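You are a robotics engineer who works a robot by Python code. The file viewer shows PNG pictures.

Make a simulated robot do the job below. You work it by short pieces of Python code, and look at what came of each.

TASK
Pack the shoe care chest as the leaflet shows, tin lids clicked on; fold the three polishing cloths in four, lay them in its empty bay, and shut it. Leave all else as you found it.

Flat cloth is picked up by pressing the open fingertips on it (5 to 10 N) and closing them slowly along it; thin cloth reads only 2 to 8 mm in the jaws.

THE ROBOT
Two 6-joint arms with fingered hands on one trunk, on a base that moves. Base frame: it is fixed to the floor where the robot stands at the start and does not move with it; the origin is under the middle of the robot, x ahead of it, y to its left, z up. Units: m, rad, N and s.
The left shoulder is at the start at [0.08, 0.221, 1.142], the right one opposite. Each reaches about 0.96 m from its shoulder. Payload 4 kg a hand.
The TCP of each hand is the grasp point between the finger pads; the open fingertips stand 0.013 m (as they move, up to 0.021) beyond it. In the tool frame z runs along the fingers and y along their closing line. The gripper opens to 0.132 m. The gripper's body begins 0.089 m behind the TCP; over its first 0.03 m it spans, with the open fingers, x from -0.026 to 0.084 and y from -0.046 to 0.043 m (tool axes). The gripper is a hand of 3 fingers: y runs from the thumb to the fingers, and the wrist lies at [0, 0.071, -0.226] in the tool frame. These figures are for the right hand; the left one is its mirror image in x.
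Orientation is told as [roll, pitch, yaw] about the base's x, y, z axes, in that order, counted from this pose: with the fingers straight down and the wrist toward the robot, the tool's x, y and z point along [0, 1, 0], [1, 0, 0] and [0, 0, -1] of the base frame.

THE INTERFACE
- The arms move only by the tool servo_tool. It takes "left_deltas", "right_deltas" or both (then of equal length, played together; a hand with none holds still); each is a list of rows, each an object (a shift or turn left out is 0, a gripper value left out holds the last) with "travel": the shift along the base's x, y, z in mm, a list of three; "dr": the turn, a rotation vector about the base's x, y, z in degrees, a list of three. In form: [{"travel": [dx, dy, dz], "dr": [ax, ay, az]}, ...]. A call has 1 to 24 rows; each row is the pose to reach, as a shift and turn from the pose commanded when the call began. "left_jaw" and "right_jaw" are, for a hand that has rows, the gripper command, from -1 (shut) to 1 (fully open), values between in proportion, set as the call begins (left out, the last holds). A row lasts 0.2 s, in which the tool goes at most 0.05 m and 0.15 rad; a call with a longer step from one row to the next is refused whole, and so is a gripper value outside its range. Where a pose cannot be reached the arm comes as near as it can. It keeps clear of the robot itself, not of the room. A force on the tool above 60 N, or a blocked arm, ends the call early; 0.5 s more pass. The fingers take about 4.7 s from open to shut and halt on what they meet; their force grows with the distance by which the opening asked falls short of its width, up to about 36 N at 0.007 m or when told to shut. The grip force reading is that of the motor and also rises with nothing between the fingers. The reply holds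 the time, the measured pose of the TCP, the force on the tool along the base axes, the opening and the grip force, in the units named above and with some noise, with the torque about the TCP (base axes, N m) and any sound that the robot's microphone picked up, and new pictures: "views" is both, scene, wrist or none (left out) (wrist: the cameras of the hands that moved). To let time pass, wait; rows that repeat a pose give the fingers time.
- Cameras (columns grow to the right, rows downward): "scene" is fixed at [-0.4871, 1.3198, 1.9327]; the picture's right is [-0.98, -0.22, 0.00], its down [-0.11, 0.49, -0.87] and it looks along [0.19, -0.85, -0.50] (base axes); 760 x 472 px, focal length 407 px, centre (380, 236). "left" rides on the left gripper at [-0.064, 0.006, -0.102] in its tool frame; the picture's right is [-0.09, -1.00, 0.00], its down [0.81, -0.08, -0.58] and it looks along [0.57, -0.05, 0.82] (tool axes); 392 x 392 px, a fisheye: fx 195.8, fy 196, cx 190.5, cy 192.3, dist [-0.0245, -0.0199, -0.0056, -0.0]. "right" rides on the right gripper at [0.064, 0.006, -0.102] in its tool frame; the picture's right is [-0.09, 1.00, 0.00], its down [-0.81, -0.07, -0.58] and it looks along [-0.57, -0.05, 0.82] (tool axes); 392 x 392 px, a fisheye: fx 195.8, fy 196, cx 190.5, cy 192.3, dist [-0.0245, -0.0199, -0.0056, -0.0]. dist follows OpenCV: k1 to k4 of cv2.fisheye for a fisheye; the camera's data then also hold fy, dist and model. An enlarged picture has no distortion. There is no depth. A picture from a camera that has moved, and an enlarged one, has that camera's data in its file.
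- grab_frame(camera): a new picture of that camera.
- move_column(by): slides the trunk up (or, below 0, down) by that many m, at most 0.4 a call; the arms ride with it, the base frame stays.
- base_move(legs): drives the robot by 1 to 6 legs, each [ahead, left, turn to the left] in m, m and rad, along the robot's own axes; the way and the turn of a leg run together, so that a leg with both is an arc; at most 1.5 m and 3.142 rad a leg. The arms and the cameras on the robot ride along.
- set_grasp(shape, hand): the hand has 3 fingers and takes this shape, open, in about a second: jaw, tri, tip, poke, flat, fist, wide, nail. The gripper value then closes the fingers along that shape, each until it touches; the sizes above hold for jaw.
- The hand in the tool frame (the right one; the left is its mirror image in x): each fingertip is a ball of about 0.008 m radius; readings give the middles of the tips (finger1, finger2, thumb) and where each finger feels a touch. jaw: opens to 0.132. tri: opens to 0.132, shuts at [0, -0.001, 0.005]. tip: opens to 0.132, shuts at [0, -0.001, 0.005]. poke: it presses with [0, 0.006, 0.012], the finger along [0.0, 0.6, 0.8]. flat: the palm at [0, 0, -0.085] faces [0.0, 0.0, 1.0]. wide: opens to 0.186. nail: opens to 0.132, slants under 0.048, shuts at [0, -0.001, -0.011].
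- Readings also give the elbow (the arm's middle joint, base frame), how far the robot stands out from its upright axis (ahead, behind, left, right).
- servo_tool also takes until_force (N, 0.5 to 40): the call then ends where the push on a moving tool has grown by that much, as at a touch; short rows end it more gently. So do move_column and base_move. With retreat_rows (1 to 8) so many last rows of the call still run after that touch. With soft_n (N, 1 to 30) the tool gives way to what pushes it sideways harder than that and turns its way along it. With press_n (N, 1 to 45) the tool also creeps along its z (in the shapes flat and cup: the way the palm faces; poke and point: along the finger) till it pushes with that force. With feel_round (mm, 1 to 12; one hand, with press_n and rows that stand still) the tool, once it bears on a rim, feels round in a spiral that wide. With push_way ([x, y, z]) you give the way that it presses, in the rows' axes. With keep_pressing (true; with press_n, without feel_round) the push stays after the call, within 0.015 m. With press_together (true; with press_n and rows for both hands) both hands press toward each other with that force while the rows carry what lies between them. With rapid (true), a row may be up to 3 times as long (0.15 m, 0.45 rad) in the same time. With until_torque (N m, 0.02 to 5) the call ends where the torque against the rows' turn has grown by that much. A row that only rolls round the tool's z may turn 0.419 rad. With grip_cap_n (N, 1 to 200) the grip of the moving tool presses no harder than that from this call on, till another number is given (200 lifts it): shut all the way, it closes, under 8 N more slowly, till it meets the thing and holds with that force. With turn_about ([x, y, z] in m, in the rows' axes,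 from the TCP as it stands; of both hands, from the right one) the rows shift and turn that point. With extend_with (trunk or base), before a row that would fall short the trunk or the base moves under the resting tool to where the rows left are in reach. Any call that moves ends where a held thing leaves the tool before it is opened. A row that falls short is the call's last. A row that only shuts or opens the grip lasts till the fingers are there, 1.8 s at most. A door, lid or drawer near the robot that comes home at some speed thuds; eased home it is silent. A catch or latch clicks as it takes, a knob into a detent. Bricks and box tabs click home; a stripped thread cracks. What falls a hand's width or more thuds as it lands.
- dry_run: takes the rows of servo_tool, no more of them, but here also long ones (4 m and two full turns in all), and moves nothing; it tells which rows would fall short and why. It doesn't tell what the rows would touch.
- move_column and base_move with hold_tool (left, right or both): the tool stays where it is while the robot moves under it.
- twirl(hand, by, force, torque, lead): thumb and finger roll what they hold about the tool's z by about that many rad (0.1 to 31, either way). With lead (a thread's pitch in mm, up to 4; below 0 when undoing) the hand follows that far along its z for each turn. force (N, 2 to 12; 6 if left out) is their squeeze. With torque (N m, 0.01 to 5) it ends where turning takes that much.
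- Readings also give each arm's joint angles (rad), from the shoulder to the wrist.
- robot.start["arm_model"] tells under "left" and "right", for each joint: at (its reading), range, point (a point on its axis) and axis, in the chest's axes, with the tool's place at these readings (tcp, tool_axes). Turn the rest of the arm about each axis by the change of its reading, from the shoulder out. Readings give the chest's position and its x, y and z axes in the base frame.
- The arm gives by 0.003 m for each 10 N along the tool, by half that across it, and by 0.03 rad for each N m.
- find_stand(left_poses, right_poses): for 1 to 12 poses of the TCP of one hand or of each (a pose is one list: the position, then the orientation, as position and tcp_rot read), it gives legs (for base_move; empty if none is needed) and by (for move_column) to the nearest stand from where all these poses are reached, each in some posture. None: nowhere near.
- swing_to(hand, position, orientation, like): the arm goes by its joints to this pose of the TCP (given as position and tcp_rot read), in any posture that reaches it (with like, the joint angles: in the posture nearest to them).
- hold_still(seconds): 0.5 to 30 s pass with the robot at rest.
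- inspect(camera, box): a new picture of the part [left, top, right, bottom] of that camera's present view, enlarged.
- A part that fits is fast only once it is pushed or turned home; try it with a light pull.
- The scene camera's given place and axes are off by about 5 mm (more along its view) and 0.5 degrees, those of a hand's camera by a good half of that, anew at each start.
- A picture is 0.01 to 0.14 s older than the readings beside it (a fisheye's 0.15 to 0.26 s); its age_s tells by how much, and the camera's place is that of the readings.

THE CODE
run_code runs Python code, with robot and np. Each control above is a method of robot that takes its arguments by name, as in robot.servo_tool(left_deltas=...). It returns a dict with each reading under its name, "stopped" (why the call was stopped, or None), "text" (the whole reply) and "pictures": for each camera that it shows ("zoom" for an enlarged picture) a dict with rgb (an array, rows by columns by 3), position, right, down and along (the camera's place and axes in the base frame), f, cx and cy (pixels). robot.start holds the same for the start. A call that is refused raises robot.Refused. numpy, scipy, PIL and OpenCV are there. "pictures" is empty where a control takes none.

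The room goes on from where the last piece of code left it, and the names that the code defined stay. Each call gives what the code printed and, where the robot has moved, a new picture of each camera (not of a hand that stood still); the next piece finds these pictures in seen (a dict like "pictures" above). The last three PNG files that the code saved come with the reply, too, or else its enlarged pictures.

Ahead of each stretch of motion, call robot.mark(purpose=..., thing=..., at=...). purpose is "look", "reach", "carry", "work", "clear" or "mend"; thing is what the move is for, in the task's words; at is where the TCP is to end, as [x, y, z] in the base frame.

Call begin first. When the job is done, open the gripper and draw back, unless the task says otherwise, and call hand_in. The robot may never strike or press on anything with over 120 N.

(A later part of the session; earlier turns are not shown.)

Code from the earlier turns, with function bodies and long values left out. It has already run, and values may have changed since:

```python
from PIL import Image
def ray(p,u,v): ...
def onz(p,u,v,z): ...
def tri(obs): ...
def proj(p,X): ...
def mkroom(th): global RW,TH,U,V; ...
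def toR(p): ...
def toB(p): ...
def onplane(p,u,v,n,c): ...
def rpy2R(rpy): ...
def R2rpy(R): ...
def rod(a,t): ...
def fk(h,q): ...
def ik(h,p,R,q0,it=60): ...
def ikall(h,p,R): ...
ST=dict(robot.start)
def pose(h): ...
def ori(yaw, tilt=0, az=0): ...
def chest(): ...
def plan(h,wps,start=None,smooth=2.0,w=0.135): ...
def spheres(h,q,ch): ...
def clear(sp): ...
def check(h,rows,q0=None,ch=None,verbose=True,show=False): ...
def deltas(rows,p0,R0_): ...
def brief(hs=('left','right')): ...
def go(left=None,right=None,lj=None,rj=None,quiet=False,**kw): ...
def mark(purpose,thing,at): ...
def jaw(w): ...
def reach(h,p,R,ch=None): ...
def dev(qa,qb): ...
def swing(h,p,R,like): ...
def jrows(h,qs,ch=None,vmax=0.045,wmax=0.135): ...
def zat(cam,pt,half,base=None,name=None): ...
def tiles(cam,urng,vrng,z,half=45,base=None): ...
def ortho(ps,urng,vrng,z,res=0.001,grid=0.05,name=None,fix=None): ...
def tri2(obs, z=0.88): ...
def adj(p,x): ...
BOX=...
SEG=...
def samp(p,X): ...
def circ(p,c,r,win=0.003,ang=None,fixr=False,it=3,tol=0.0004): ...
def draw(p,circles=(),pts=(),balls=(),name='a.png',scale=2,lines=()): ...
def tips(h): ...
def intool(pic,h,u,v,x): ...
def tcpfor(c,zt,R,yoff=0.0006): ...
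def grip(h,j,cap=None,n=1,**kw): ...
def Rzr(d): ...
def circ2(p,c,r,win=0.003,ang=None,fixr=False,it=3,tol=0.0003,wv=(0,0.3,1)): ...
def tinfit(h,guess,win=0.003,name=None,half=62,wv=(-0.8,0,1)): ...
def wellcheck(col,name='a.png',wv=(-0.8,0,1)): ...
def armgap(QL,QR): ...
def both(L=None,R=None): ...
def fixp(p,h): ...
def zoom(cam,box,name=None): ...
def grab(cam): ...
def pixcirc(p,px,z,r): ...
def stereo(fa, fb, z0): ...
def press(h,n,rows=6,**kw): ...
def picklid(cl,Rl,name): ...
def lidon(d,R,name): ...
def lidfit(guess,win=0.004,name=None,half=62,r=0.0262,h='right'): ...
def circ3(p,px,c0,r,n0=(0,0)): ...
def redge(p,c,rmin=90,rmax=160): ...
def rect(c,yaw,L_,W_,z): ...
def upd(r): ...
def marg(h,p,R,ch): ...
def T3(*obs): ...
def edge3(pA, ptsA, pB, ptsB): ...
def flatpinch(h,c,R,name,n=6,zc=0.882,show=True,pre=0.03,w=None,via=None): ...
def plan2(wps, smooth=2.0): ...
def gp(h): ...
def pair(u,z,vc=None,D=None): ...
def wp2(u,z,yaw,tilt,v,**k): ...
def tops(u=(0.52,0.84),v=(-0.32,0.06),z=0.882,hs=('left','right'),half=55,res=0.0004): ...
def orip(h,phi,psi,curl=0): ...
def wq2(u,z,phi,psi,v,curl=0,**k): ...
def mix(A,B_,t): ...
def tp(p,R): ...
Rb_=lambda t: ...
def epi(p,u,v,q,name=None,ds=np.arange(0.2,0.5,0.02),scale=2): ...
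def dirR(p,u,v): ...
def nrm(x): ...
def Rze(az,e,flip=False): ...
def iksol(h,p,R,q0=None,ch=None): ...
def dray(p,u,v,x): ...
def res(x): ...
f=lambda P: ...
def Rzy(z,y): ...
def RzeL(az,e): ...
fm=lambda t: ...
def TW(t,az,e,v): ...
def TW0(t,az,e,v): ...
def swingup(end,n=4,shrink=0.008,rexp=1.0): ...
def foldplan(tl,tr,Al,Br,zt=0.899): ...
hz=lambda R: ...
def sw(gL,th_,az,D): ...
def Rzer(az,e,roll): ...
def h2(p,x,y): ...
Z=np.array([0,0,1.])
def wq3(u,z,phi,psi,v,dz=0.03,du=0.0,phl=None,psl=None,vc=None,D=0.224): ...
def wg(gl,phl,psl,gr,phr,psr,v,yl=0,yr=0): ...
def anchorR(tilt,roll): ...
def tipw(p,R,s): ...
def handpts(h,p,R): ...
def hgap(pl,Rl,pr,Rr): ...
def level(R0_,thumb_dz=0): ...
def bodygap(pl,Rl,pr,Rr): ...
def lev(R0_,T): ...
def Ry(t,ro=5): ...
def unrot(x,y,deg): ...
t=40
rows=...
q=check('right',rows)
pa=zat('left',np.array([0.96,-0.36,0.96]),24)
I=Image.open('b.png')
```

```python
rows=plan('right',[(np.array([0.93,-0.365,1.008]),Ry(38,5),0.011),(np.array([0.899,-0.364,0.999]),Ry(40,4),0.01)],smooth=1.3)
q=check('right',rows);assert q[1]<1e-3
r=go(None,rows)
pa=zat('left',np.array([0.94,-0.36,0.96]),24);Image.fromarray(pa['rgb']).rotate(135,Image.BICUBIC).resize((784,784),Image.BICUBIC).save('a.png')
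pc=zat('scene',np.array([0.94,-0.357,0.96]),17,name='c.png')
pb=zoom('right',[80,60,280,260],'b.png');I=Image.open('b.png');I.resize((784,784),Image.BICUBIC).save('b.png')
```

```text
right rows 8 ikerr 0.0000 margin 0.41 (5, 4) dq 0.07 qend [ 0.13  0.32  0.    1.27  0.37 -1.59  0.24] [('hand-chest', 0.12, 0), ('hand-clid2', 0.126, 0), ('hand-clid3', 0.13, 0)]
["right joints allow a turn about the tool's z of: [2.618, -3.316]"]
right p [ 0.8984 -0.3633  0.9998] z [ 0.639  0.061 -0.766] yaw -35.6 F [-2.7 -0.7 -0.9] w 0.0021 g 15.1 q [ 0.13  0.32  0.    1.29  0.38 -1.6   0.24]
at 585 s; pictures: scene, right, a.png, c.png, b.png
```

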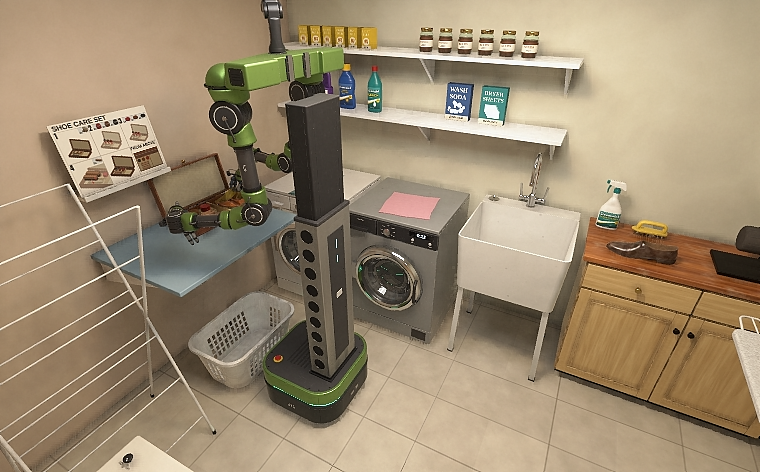

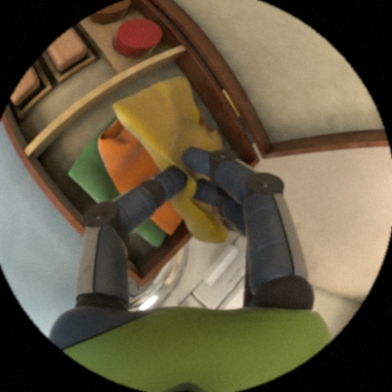

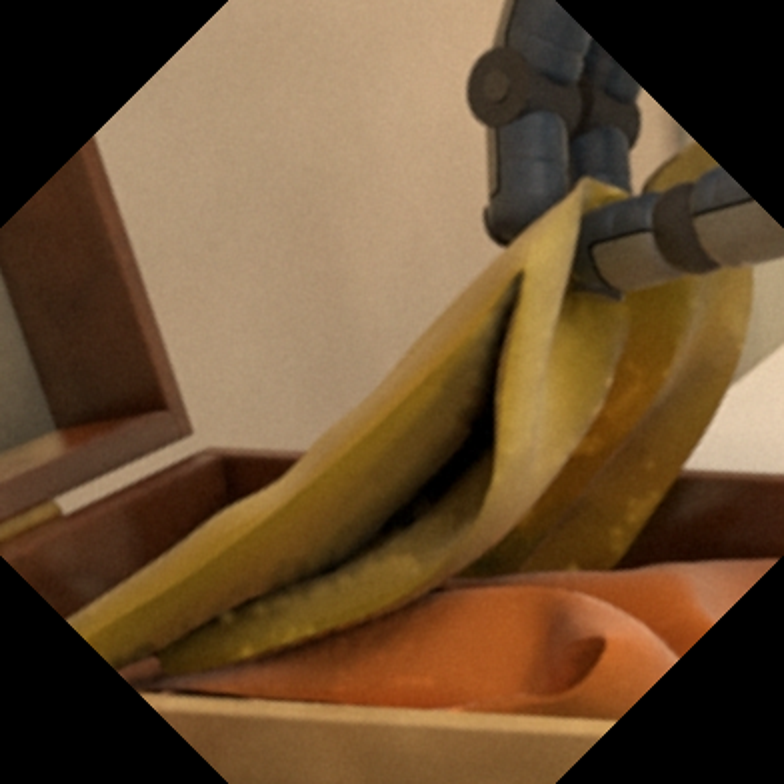

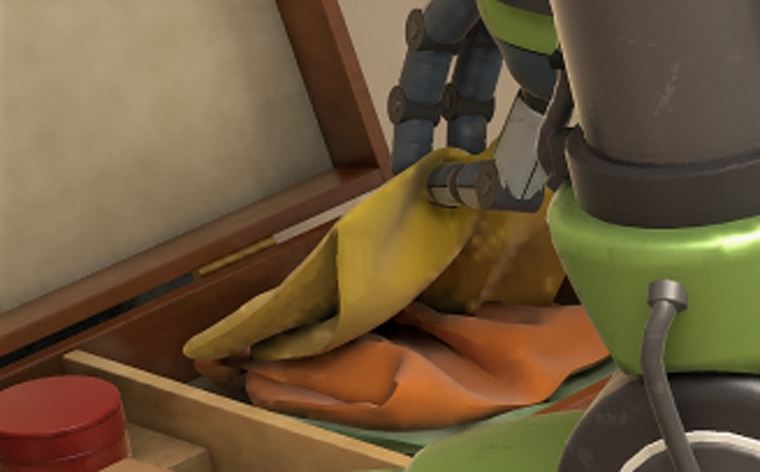

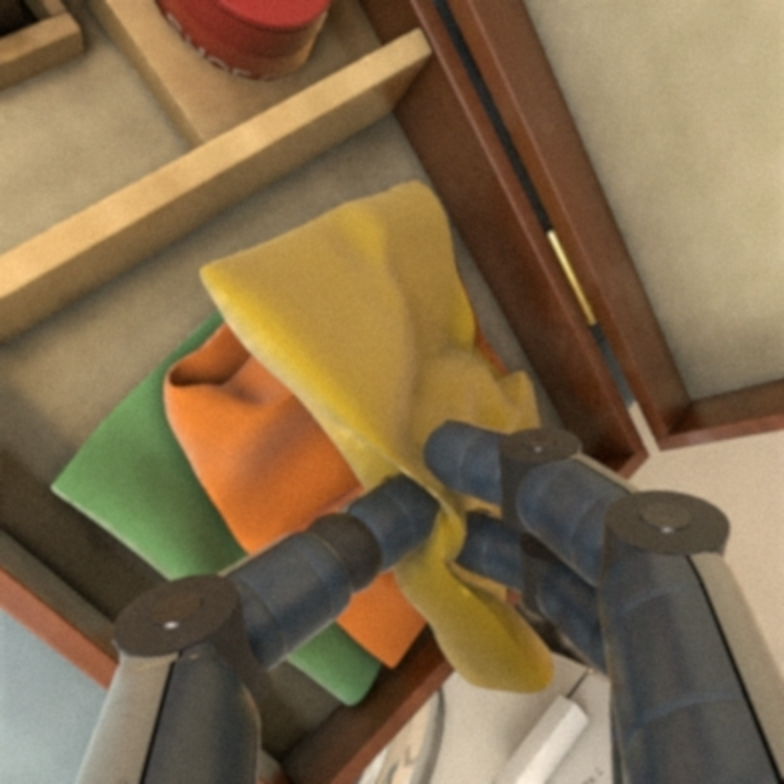

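```python
rows=plan('right',[(np.array([0.884,-0.362,0.975]),Ry(36,3),0.011),(np.array([0.872,-0.361,0.947]),rod(Z,np.radians(-3))@Ry(33,2),0.009)],smooth=1.3)
q=check('right',rows);assert q[1]<1e-3
r=go(None,rows,until_force=6)
print(tips('right'))
pa=zat('left',np.array([0.92,-0.36,0.95]),24);Image.fromarray(pa['rgb']).rotate(135,Image.BICUBIC).resize((784,784),Image.BICUBIC).save('a.png')
pc=zat('scene',np.array([0.93,-0.357,0.95]),17,name='c.png')
pb=zoom('right',[80,60,280,260],'b.png');I=Image.open('b.png');I.resize((784,784),Image.BICUBIC).save('b.png')
```

```text
right rows 8 ikerr 0.0000 margin 0.41 (5, 2) dq 0.02 qend [ 0.1   0.33  0.    1.14  0.33 -1.56  0.31] [('hand-chest', 0.079, 7), ('hand-table', 0.127, 7), ('wrist-chest', 0.182, 7)]
["right joints allow a turn about the tool's z of: [2.443, -3.491]"]
right p [ 0.8724 -0.3607  0.9466] z [ 0.545 -0.003 -0.838] yaw -35.5 F [-1.4 -0.9 -0.6] w 0.0021 g 15.4 q [ 0.1   0.32  0.    1.16  0.33 -1.56  0.32]
[array([ 0.8844, -0.3523,  0.947 ]), array([ 0.8747, -0.3748,  0.9436]), array([ 0.8685, -0.3565,  0.9404])]
at 588 s; pictures: scene, right, a.png, c.png, b.png
```

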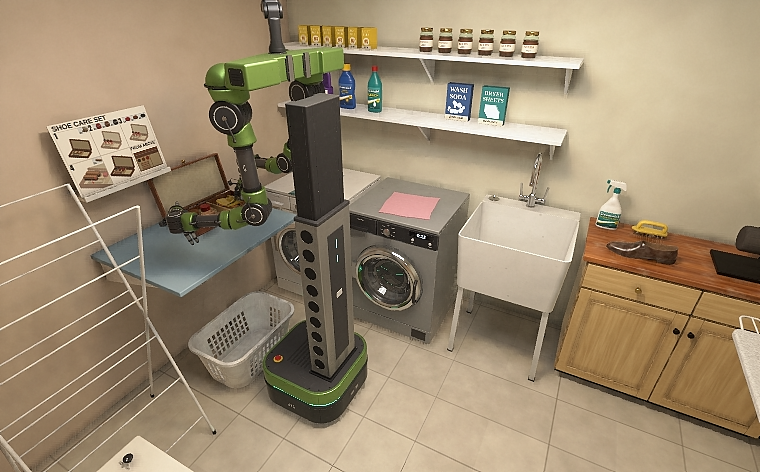

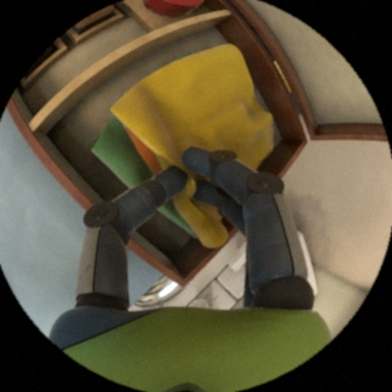

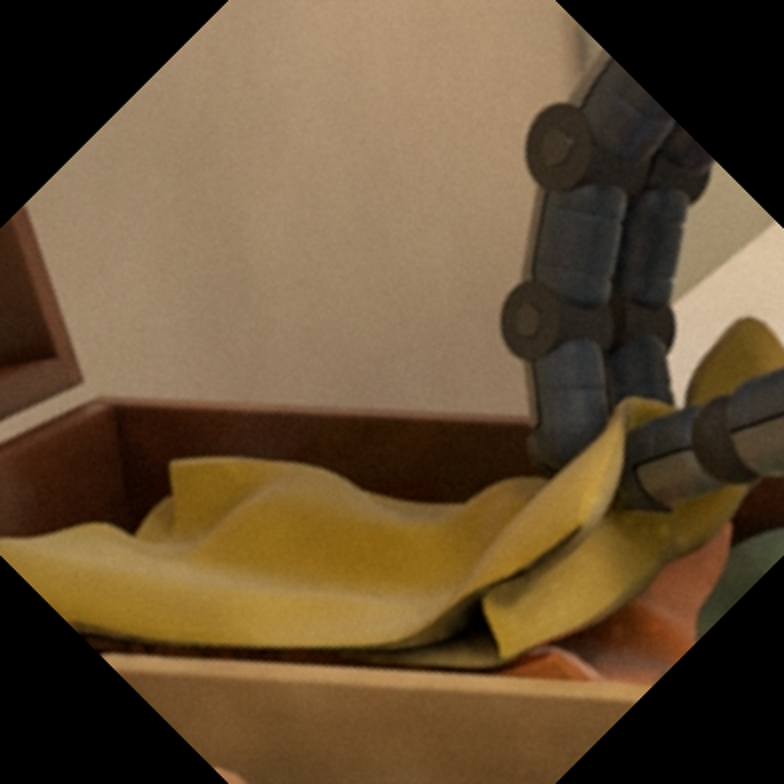

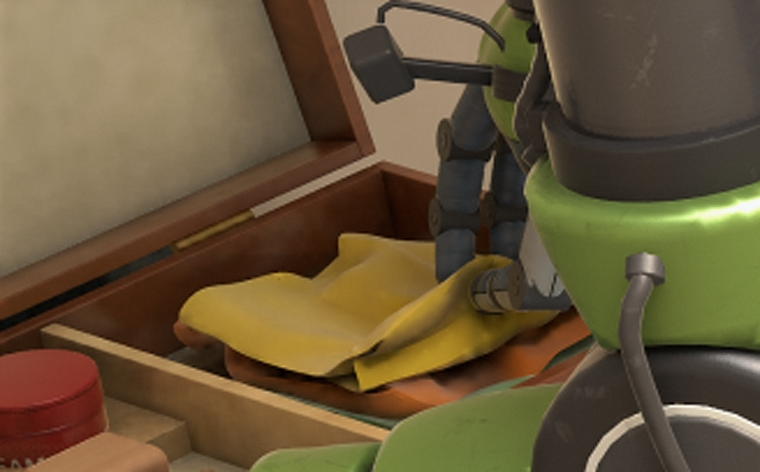

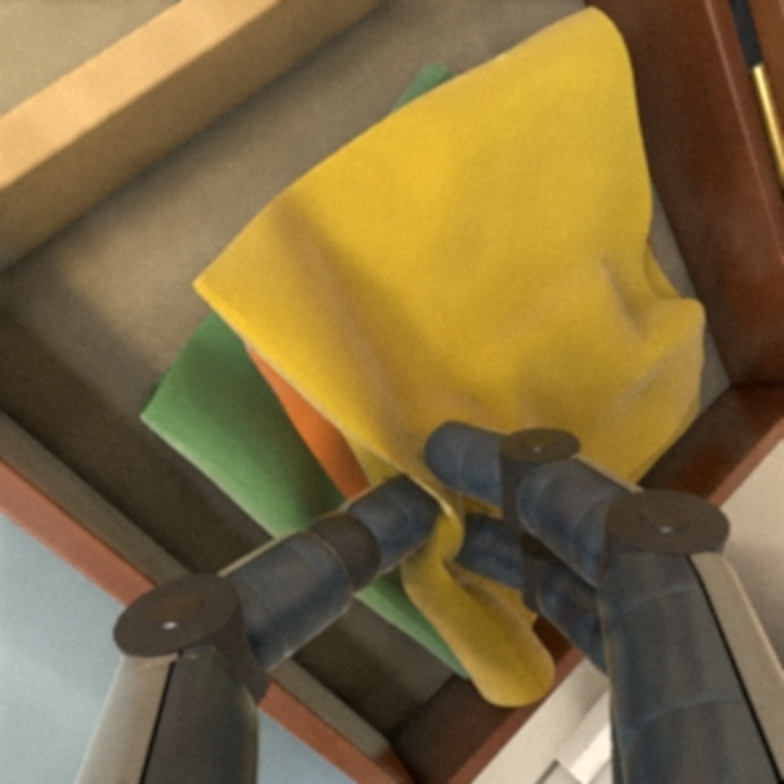

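```python
pr,Rr=pose('right')
r=go(None,[(pr+[-0.005,0,0.0],Rr),(pr+[-0.010,0,-0.001],Rr)],quiet=True)
pr,Rr=pose('right')
rows=plan('right',[(pr+[-0.004,0,0.006],Rr,0.02,4),(pr+[-0.024,0.004,0.014],Rr,0.008),(pr+[-0.032,0.01,0.05],Rr,0.015),(pr+[-0.02,0.02,0.10],Rr,0.022)],smooth=1.4)
q=check('right',rows);assert q[1]<1e-3
mark('clear','yellow cloth',rows[-1][0])
r=go(None,rows,rj=jaw(0.034),grip_cap_n=30)
```

```text
["right joints allow a turn about the tool's z of: [2.443, -3.491]"]
right rows 13 ikerr 0.0000 margin 0.15 (5, 12) dq 0.06 qend [ 0.06  0.23  0.    1.58  0.34 -1.86  0.46] [('hand-chest', 0.081, 0), ('hand-table', 0.127, 0), ('wrist-chest', 0.183, 0)]
["right joints allow a turn about the tool's z of: [2.443, -3.491]"]
right p [ 0.842  -0.3408  1.046 ] z [ 0.545 -0.004 -0.839] yaw -35.5 F [-2.6 -0.9 -1.6] w 0.0346 g 0.0 q [ 0.06  0.22  0.    1.59  0.34 -1.87  0.47]
at 593 s; pictures: scene, right
```

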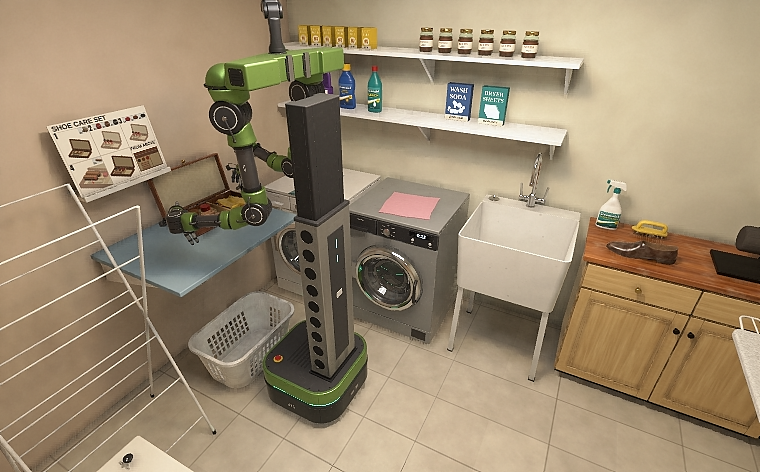

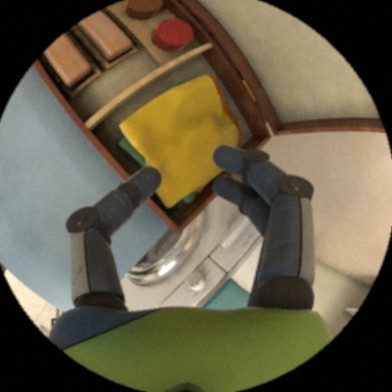

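```python
pa=zat('left',np.array([0.92,-0.36,0.93]),24);Image.fromarray(pa['rgb']).rotate(135,Image.BICUBIC).resize((784,784),Image.BICUBIC).save('a.png')
pc=zat('scene',np.array([0.93,-0.357,0.93]),15,name='c.png')
o=tiles('right',(0.80,1.06),(-0.47,-0.25),0.925,half=55);ortho(o,(0.80,1.06),(-0.47,-0.25),0.925,res=0.0003,name='b.png',grid=0.02)
```

```text
at 593 s; pictures: a.png, c.png, b.png
```

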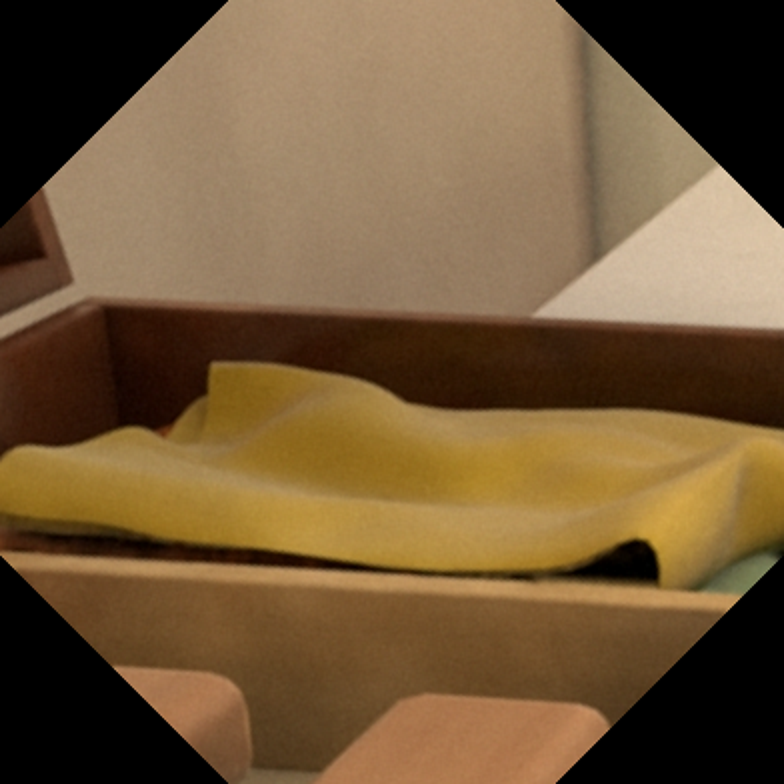

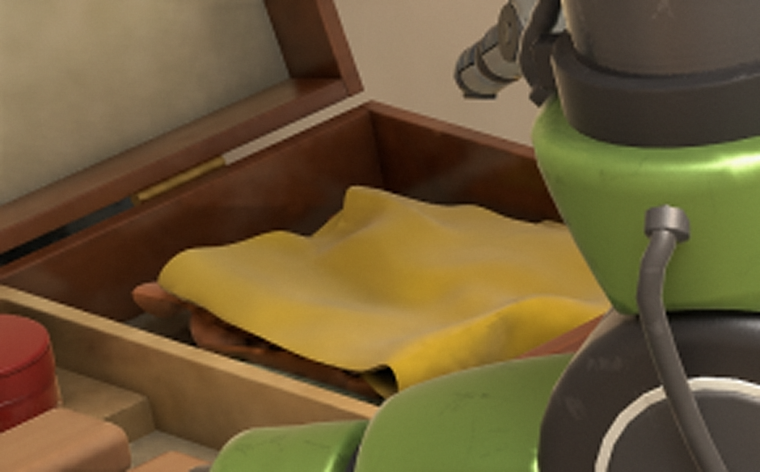

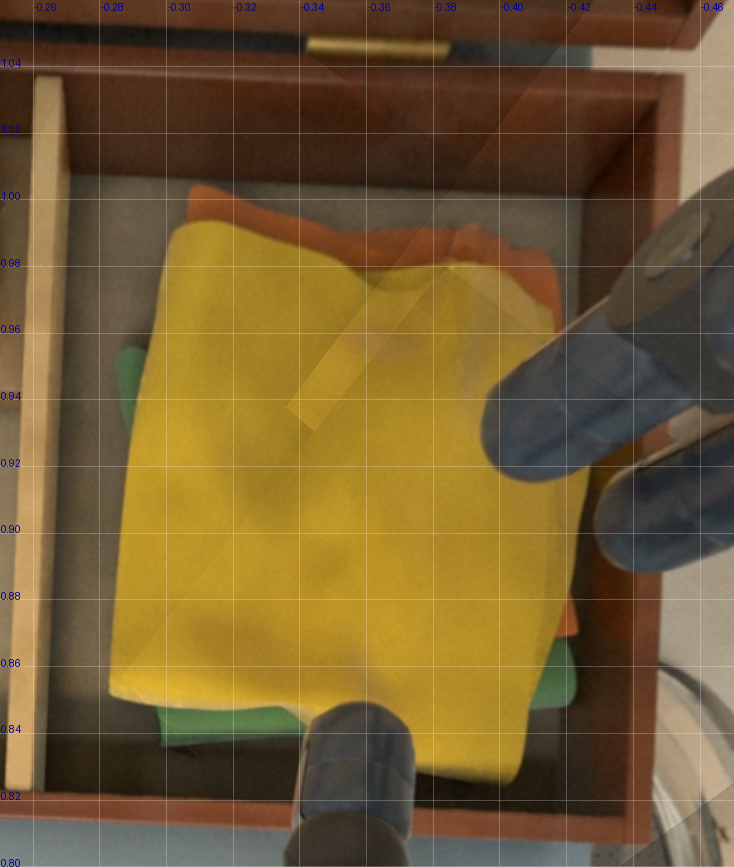

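```python
kn=np.array([1.10,-0.229,1.167])
pc=zat('scene',kn,6,name='c.png')
pa=zat('left',kn,10,name='a.png');I=Image.open('a.png');I.resize((784,784),Image.BICUBIC).save('a.png')
pb=zat('scene',np.array([1.0,-0.22,1.03]),34,name='b.png')
print(BOX,SEG)
```

```text
{'table': ([0.527, -0.453, 0.85], [1.14, 0.338, 0.88]), 'chest': ([0.817, -0.445, 0.88], [1.04, -0.019, 0.928]), 'clid1': ([1.05, -0.445, 0.93], [1.14, -0.019, 1.0]), 'clid2': ([1.06, -0.445, 1.0], [1.14, -0.019, 1.06]), 'clid3': ([1.072, -0.445, 1.06], [1.14, -0.019, 1.165]), 'shelf': ([1.003, -0.09, 1.178], [1.14, 0.335, 1.202]), 'leaf': ([1.02, -0.07, 1.2], [1.14, 0.335, 1.5]), 'wall': ([1.138, -2, 0], [1.3, 2, 2.5]), 'wm': ([-0.2, -1.3, 0], [0.85, -0.7, 0.88])} {'rack1': ([0.541, 0.38, 0], [0.964, 0.385, 1.295]), 'rack2': ([0.995, 0.39, 0], [0.536, 0.385, 1.292]), 'rack3': ([0.536, 0.385, 1.292], [0.536, 1.3, 1.292])}
at 593 s; pictures: c.png, a.png, b.png
```

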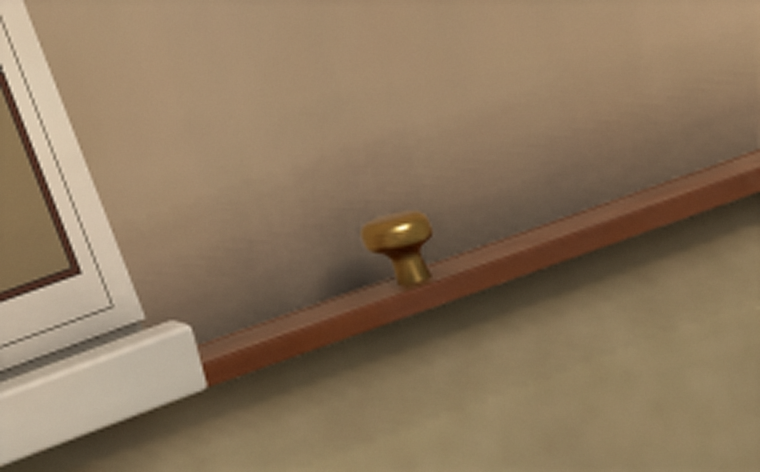

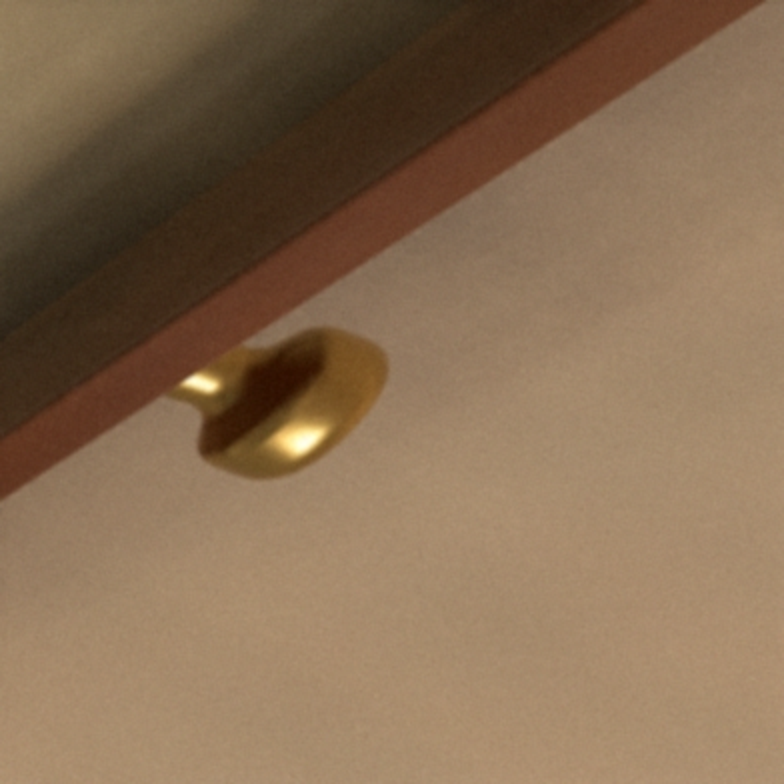

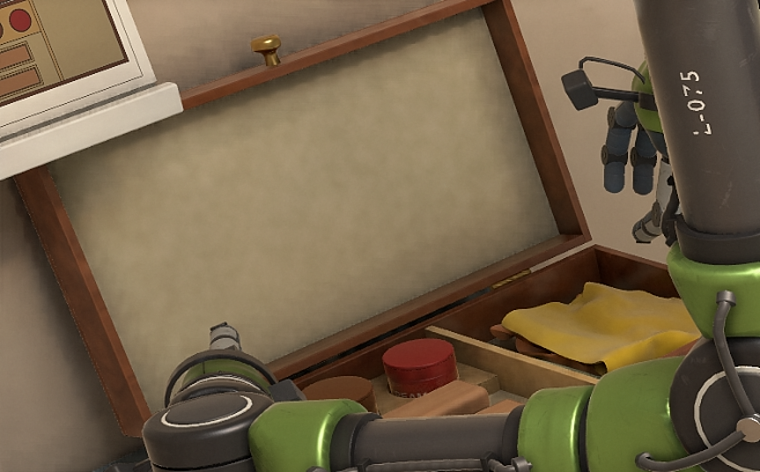

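```python
K=T3(h2(pa,294,402),(pc,397,232));print('head',K)
print('head dia',np.hypot(388-198,375-450)/2/pa['f']*np.linalg.norm(toR(pa['position'])-K[0]), 70/pc['f']*np.linalg.norm(toR(pc['position'])-K[0]))
print('neck',T3(h2(pa,232,372),(pc,411,262)))
pl1=zat('left',np.array([1.04,-0.44,0.935]),14);pl2=zat('left',np.array([1.085,-0.44,1.15]),14);pl3=zat('left',np.array([1.045,-0.02,0.935]),18)
Image.fromarray(np.hstack([pl1['rgb'],pl2['rgb'],pl3['rgb']])).save('a.png')
s1=zat('scene',np.array([1.04,-0.44,0.935]),8,name='b.png');s2=zat('scene',np.array([1.085,-0.44,1.15]),8,name='c.png')
```

```text
head (array([ 1.1055, -0.2396,  1.1639]), [0.0, 0.0])
head dia 0.04236963161853147 0.02667411434155014
neck (array([ 1.1014, -0.2375,  1.1551]), [0.0014, 0.0014])
at 593 s; pictures: a.png, b.png, c.png
```

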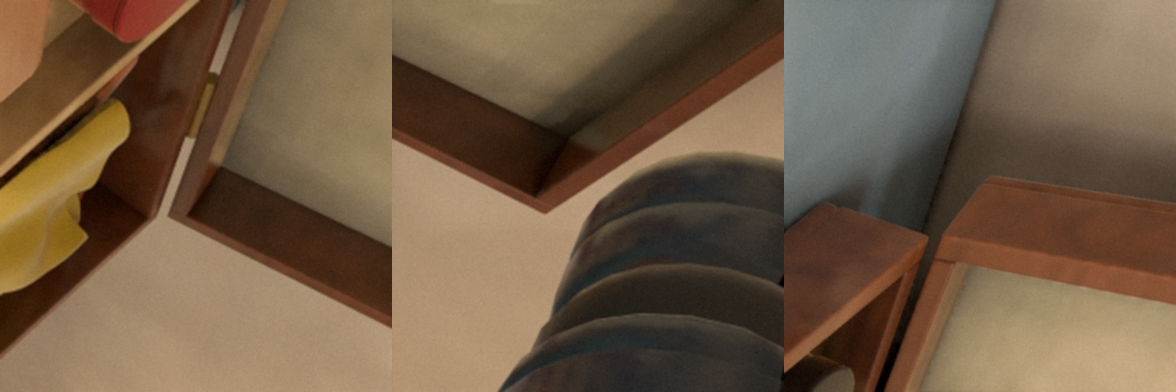

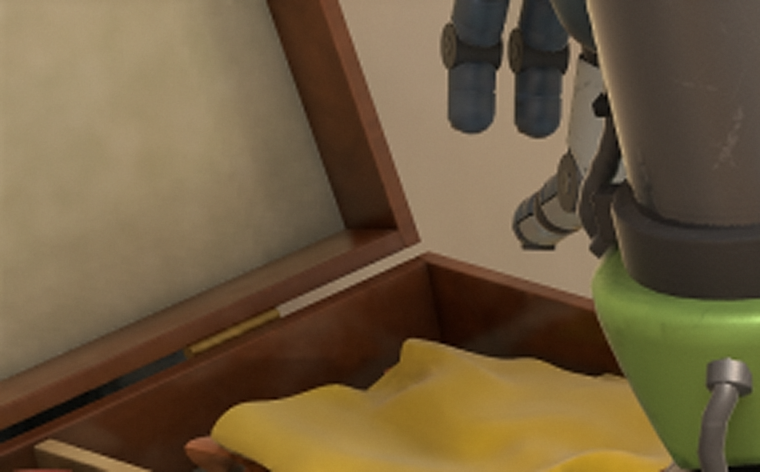

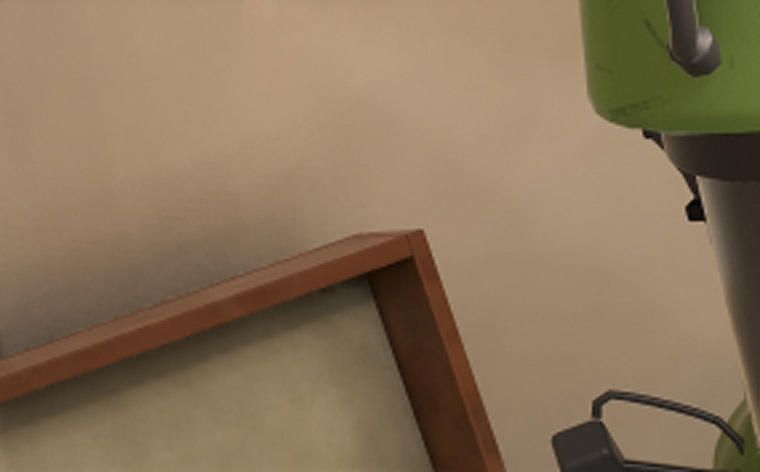

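```python
print(pa['f'],pa['rgb'].shape,pc['f'],toR(pa['position']),np.linalg.norm(toR(pa['position'])-K[0]))
print('lid top right rim corner',T3((pl2,154,212),(s2,424,231)))
print('lid low right rim corner',T3((pl1,169,216),(s1,418,241)))
print('box back right corner',T3((pl1,153,221),(s1,428,254)))
print('hinge a',T3((pl1,190,138),(s1,280,313)),'hinge b',T3((pl1,214,74),(s1,190,352)))
print('lid panel inner corner',T3((pl2,176,135),(s2,369,273)))
```

```text
1406.1 (392, 392, 3) 6510.7 [0.7219 0.1923 1.0827] 0.583314428884939
lid top right rim corner (array([ 1.0789, -0.4536,  1.1493]), [0.0008, 0.0008])
lid low right rim corner (array([ 1.0326, -0.45  ,  0.9312]), [0.0008, 0.0008])
box back right corner (array([ 1.0245, -0.4465,  0.9288]), [0.0006, 0.0006])
hinge a (array([ 1.0318, -0.3804,  0.9297]), [0.0007, 0.0007]) hinge b (array([ 1.0397, -0.3442,  0.9271]), [0.0007, 0.0007])
lid panel inner corner (array([ 1.1045, -0.445 ,  1.1332]), [0.003, 0.003])
at 593 s; pictures: none, as the robot has not moved
```

```python
hax=nrm(np.array([0.024,1,0]));hp=np.array([1.0440,-0.235,0.930])
Kc=np.array([1.104,-0.238,1.165])
def knobat(th,K=None):
    K=Kc if K is None else K
    return hp+rod(hax,-np.radians(th))@(K-hp)
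print(knobat(100.4))
def Rk(phi,az): return rod(Z,np.radians(az))@ori(-90,phi,0)
for az1 in (0,12,20):
    arc=[(knobat(th)-0.005*Rk(ph,az)[:,2],Rk(ph,az)) for th,ph,az in zip(np.linspace(0,100.4,21),np.linspace(40,72,21),np.linspace(0,az1,21))]
    B_=Rk(40,0);pre=Kc-0.06*B_[:,2]
    rows=plan('right',[(np.array([0.92,-0.29,1.17]),ori(-65,40,0),0.04),(pre+[-0.03,0,0.005],B_,0.035),(pre,B_,0.02)],smooth=2)
    q=check('right',rows);q2=check('right',arc,q0=q[0]);print(min(abs(x[5]) for x in q2[3]));both(None,rows+arc)
```

```text
[ 0.8021 -0.2308  0.9466]
right rows 12 ikerr 0.0000 margin 0.15 (5, 0) dq 0.13 qend [-0.06  0.72  0.    1.14  0.71 -1.22  1.34] [('hand-wall', 0.068, 11), ('hand-clid3', 0.121, 11), ('hand-leaf', 0.127, 11)]
right rows 21 ikerr 0.0000 margin 0.74 (3, 0) dq 0.36 qend [-0.16 -0.13  0.    1.24  1.86 -0.57 -0.28] [('hand-wall', 0.033, 0), ('hand-table', 0.062, 20), ('wrist-table', 0.064, 20)]
0.5540784984691268
right rows 33 ikerr 0.0000 margin 0.15 (5, 0) dq 0.36 qend [-0.16 -0.13  0.    1.24  1.86 -0.57 -0.28] [('hand-wall', 0.033, 12), ('hand-table', 0.062, 32), ('wrist-table', 0.064, 32)]
arm gap 0.251 ('fing', 'hand', 29)
right rows 12 ikerr 0.0000 margin 0.15 (5, 0) dq 0.13 qend [-0.06  0.72  0.    1.14  0.71 -1.22  1.34] [('hand-wall', 0.068, 11), ('hand-clid3', 0.121, 11), ('hand-leaf', 0.127, 11)]
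right rows 21 ikerr 0.0000 margin 0.74 (3, 0) dq 0.36 qend [-0.   -0.09  0.    1.19  1.63 -0.9  -0.2 ] [('hand-wall', 0.033, 0), ('hand-table', 0.062, 20), ('wrist-table', 0.064, 20)]
0.8670865661337134
right rows 33 ikerr 0.0000 margin 0.15 (5, 0) dq 0.36 qend [-0.   -0.09  0.    1.19  1.63 -0.9  -0.2 ] [('hand-wall', 0.033, 12), ('hand-table', 0.062, 32), ('wrist-table', 0.064, 32)]
arm gap 0.265 ('fing', 'fing', 28)
right rows 12 ikerr 0.0000 margin 0.15 (5, 0) dq 0.13 qend [-0.06  0.72  0.    1.14  0.71 -1.22  1.34] [('hand-wall', 0.068, 11), ('hand-clid3', 0.121, 11), ('hand-leaf', 0.127, 11)]
right rows 21 ikerr 0.0000 margin 0.74 (3, 0) dq 0.36 qend [ 0.08 -0.03  0.    1.14  1.53 -1.1  -0.2 ] [('hand-wall', 0.033, 0), ('hand-table', 0.062, 20), ('wrist-table', 0.064, 20)]
1.0464667591817904
right rows 33 ikerr 0.0000 margin 0.15 (5, 0) dq 0.36 qend [ 0.08 -0.03  0.    1.14  1.53 -1.1  -0.2 ] [('hand-wall', 0.033, 12), ('hand-table', 0.062, 32), ('wrist-table', 0.064, 32)]
arm gap 0.270 ('fing', 'fing', 28)
at 593 s; pictures: none, as the robot has not moved
```

```python
B_=Rk(40,0);pre=Kc-0.06*B_[:,2]
rows=plan('right',[(np.array([0.92,-0.29,1.17]),ori(-65,40,0),0.04),(pre+[-0.03,0,0.005],B_,0.035),(pre,B_,0.02)],smooth=2)
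q=check('right',rows);assert q[1]<1e-3
mark('reach','knob of the shoe care chest lid',Kc)
r=go(None,rows,rj=jaw(0.042))
pb=zat('right',Kc,30,name='b.png');I=Image.open('b.png');I.resize((784,784),Image.BICUBIC).save('b.png')
pc=zat('scene',Kc,15,name='c.png');pa=zat('left',Kc,20,name='a.png');I=Image.open('a.png');I.resize((784,784),Image.BICUBIC).save('a.png')
print(pa['f'],pb['f'],pc['f'])
```

```text
right rows 12 ikerr 0.0000 margin 0.15 (5, 0) dq 0.13 qend [-0.06  0.72  0.    1.14  0.71 -1.22  1.34] [('hand-wall', 0.068, 11), ('hand-clid3', 0.121, 11), ('hand-leaf', 0.127, 11)]
["right joints allow a turn about the tool's z of: [1.222, -4.712]"]
right p [ 1.0659 -0.2373  1.2108] z [ 0.643 -0.004 -0.766] yaw -90.1 F [-3.1 -1.1 -1.7] w 0.0422 g 0.0 q [-0.07  0.71  0.    1.16  0.7  -1.23  1.35]
691.4 1184.1 6402.1
at 596 s; pictures: scene, right, b.png, c.png, a.png
```

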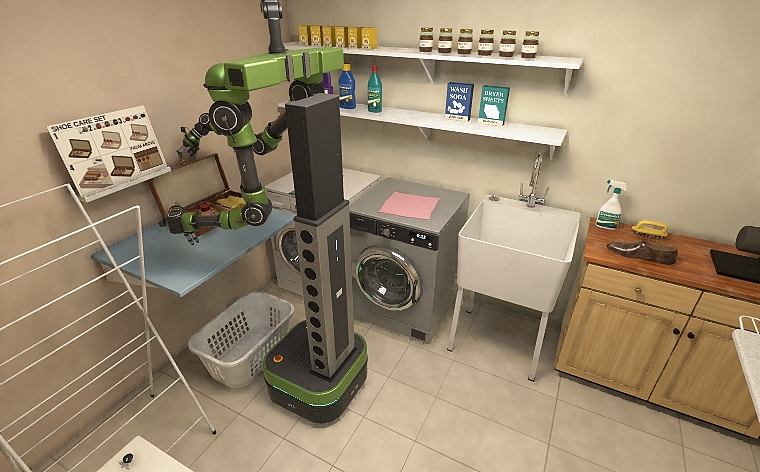

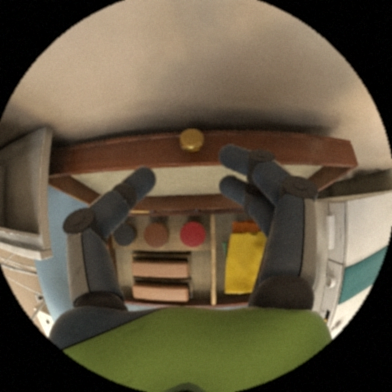

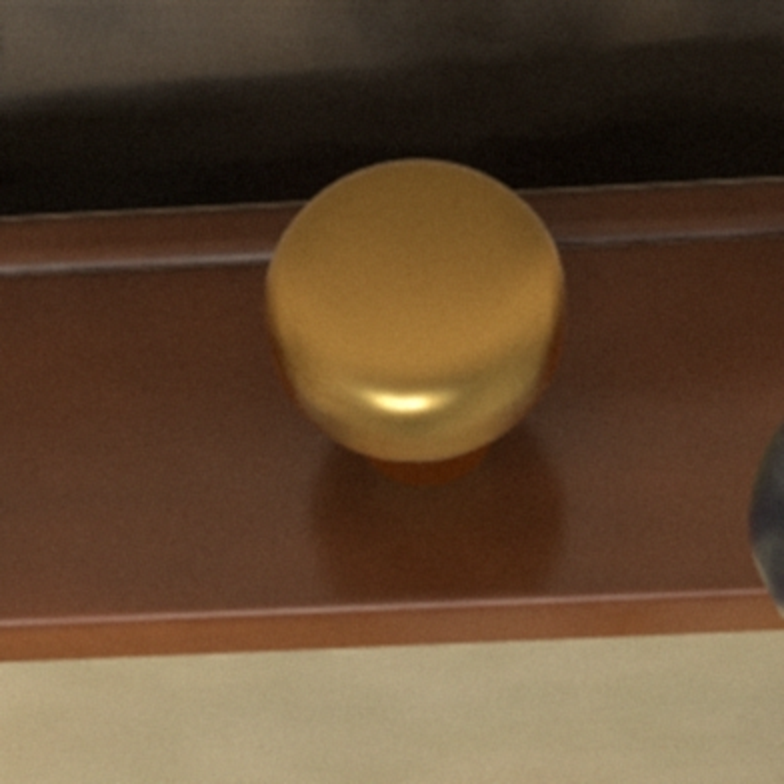

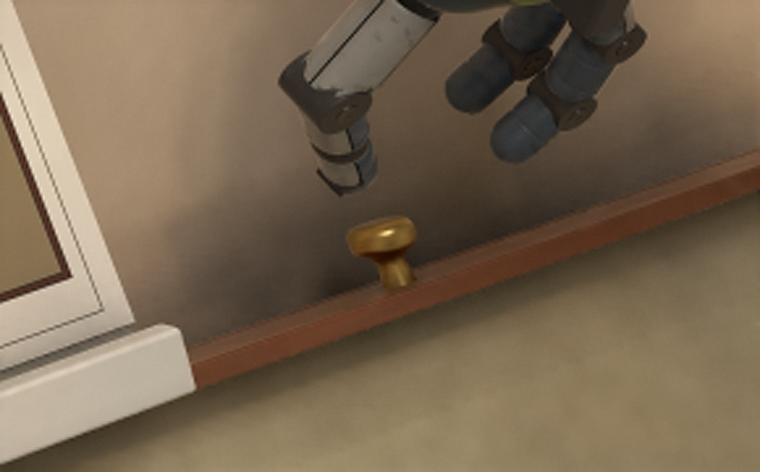

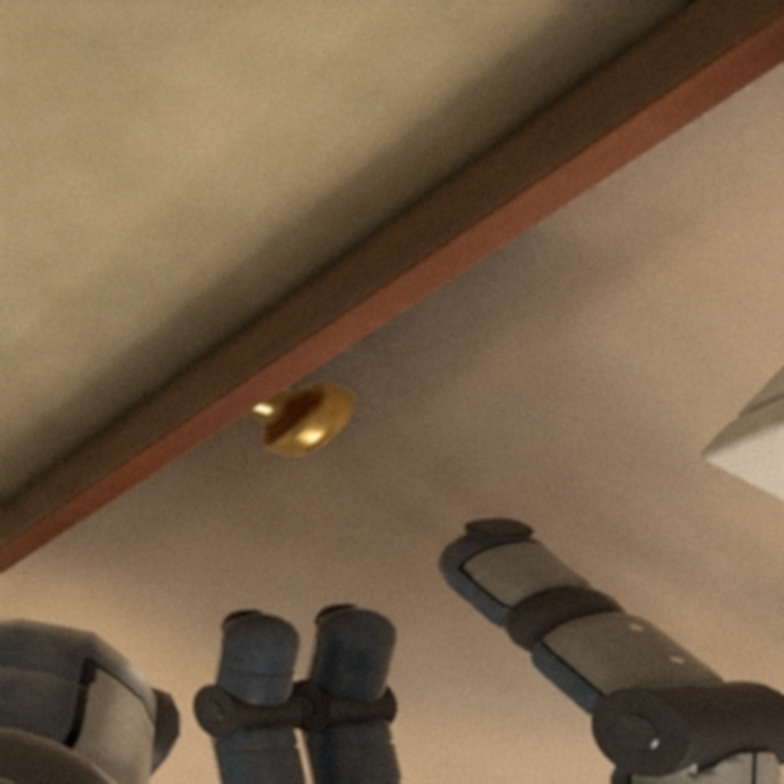

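```python
print(T3(h2(pb,415,309),(pc,381,237)),T3(h2(pb,415,309),h2(pa,309,419)),T3(h2(pb,415,309),h2(pa,309,419),(pc,381,237)))
print('check fingertip',T3((pc,516,139),h2(pa,355,640)),T3((pc,468,90),h2(pa,260,645)),tips('right'))
```

```text
(array([ 1.1114, -0.2414,  1.1624]), [0.0016, 0.0016]) (array([ 1.1099, -0.2416,  1.1654]), [0.002, 0.002]) (array([ 1.1096, -0.2415,  1.1641]), [0.0025, 0.002, 0.0016])
check fingertip (array([ 1.056 , -0.2542,  1.2053]), [0.0083, 0.0083]) (array([ 1.0728, -0.2726,  1.2071]), [0.01, 0.01]) [array([ 1.0785, -0.2654,  1.2147]), array([ 1.0593, -0.2664,  1.199 ]), array([ 1.0684, -0.2065,  1.2074])]
at 596 s; pictures: none, as the robot has not moved
```

```python
Kc=np.array([1.1093,-0.2415,1.1655]);B_=Rk(37.5,-1.3)
pg=Kc-0.005*B_[:,2]
rows=plan('right',[(pg-0.015*B_[:,2],B_,0.014),(pg,B_,0.006)],smooth=1.3)
q=check('right',rows);assert q[1]<1e-3
r=go(None,rows,rj=jaw(0.034),until_force=6)
assert not r['stopped']
F0=np.array(ST['right_ft_force']);print(tips('right'))
mark('work','grip the knob of the shoe care chest lid',pg)
r=grip('right',-1,cap=12,n=4);print(ST['right_touch'],np.array(ST['right_ft_force'])-F0)
pb=zoom('right',[140,130,240,230],'b.png');pc=zat('scene',Kc,15,name='c.png');pa=zat('left',Kc,14,name='a.png')
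```

```text
right rows 7 ikerr 0.0000 margin 0.66 (3, 6) dq 0.10 qend [-0.06  0.9   0.    0.7   0.77 -1.05  1.19] [('hand-wall', 0.022, 6), ('hand-clid3', 0.067, 6), ('wrist-wall', 0.117, 6)]
["right joints allow a turn about the tool's z of: [1.047, -0.524]"]
right p [ 1.1063 -0.2419  1.1698] z [ 0.613 -0.014 -0.79 ] yaw -91.1 F [-1.7 -0.8  0.6] w 0.0352 g 0.1 q [-0.06  0.88  0.    0.74  0.76 -1.06  1.21]
[array([ 1.1183, -0.2671,  1.1737]), array([ 1.0995, -0.2672,  1.159 ]), array([ 1.109 , -0.2168,  1.167 ])]
None [] t 601.8 tips [[0.0121, -0.0002, 0.0032], [-0.0112, 0.0093, 0.0046], [-0.0003, -0.0178, 0.0026]]
right p [ 1.1064 -0.2426  1.1702] z [ 0.611 -0.011 -0.791] yaw -91.1 F [-1.9 -2.4  2.1] w 0.0115 g 11.8 q [-0.06  0.88  0.    0.74  0.77 -1.06  1.21]
[[0.0055, 0.0007, 0.0071], [-0.0077, 0.0074, 0.0034], [-0.0002, -0.0109, 0.0032]] [-0.7 -1.5  1.5]
at 602 s; pictures: scene, right, b.png, c.png, a.png
```

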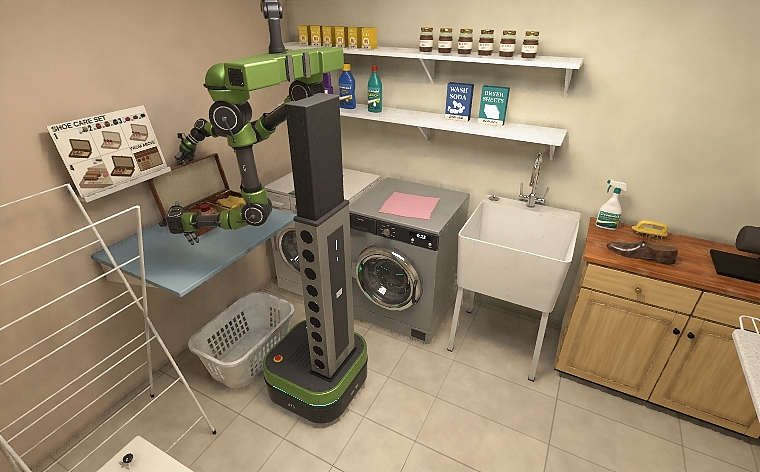

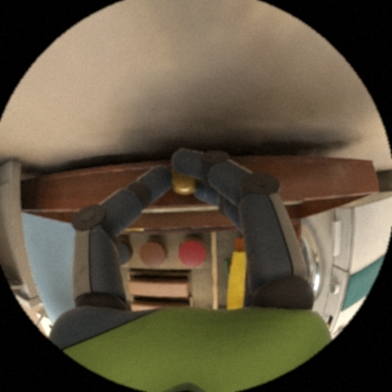

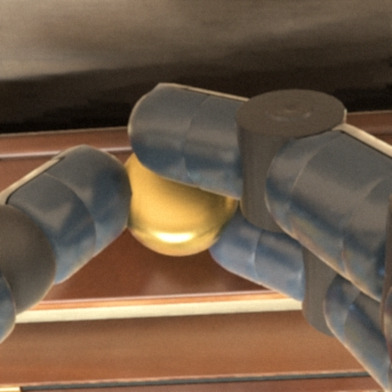

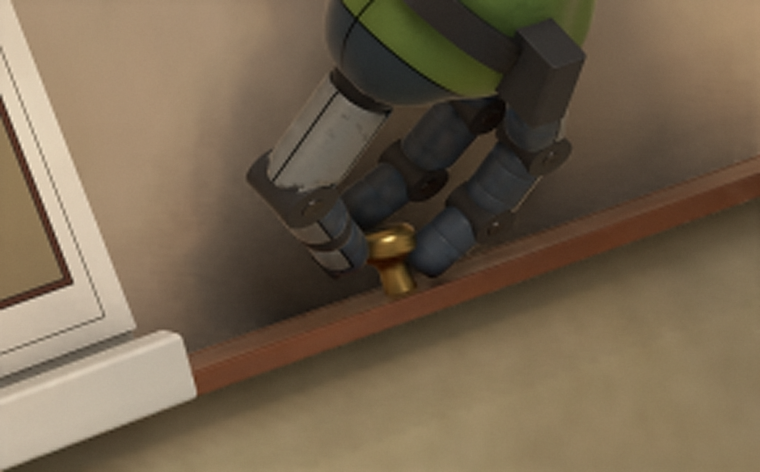

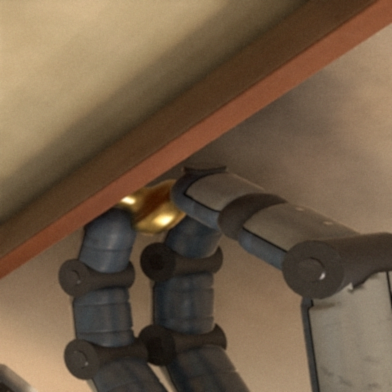

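```python
pr,Rr=pose('right');K0=pr+0.005*Rr[:,2];print(K0)
def phiof(th): return np.interp(th,[0,35,50,88,102],[37.5,39,44,73,76])
def arcrows(t0,t1,n):
    out=[]
    for th in np.linspace(t0,t1,n+1)[1:]:
        R=Rk(phiof(th),-1.3);out.append((knobat(th,K0)-0.005*R[:,2],R))
    return out
rows=[];
for th in (1,3,6,10,14,18,22,26,30,34,38,41,43):
    R=Rk(phiof(th),-1.3);rows.append((knobat(th,K0)-0.005*R[:,2],R))
q=check('right',rows);assert q[1]<1e-3
mark('work','shut the lid of the shoe care chest',knobat(101,K0))
r=go(None,rows,until_force=16)
print(ST['right_touch'],ST['right_fingertips'],ST['right_moment'])
pb=zoom('right',[140,130,240,230],'b.png');pc=zat('scene',knobat(43),15,name='c.png')
```

```text
[ 1.1094 -0.2426  1.1662]
right rows 13 ikerr 0.0000 margin 0.71 (3, 0) dq 0.12 qend [-0.09  0.27  0.    1.67  0.67 -1.24  1.42] [('hand-wall', 0.026, 0), ('hand-clid3', 0.07, 0), ('hand-shelf', 0.12, 0)]
["right joints allow a turn about the tool's z of: [1.222, -4.887]"]
right p [ 0.9232 -0.2372  1.1555] z [ 0.668 -0.012 -0.745] yaw -91.3 F [-7.8 -0.6  8.7] w 0.0123 g 5.1 q [-0.09  0.26  0.    1.69  0.67 -1.24  1.43]
[[0.0071, -0.0029, 0.0078], [-0.0093, 0.0039, 0.0064], [-0.0017, -0.0133, 0.0066]] [[0.012, -0.0018, 0.0019], [-0.0117, 0.0092, 0.0052], [0.0004, -0.0189, 0.0025]] [0.01, -0.48, 0.06]
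at 610 s; pictures: scene, right, b.png, c.png
```

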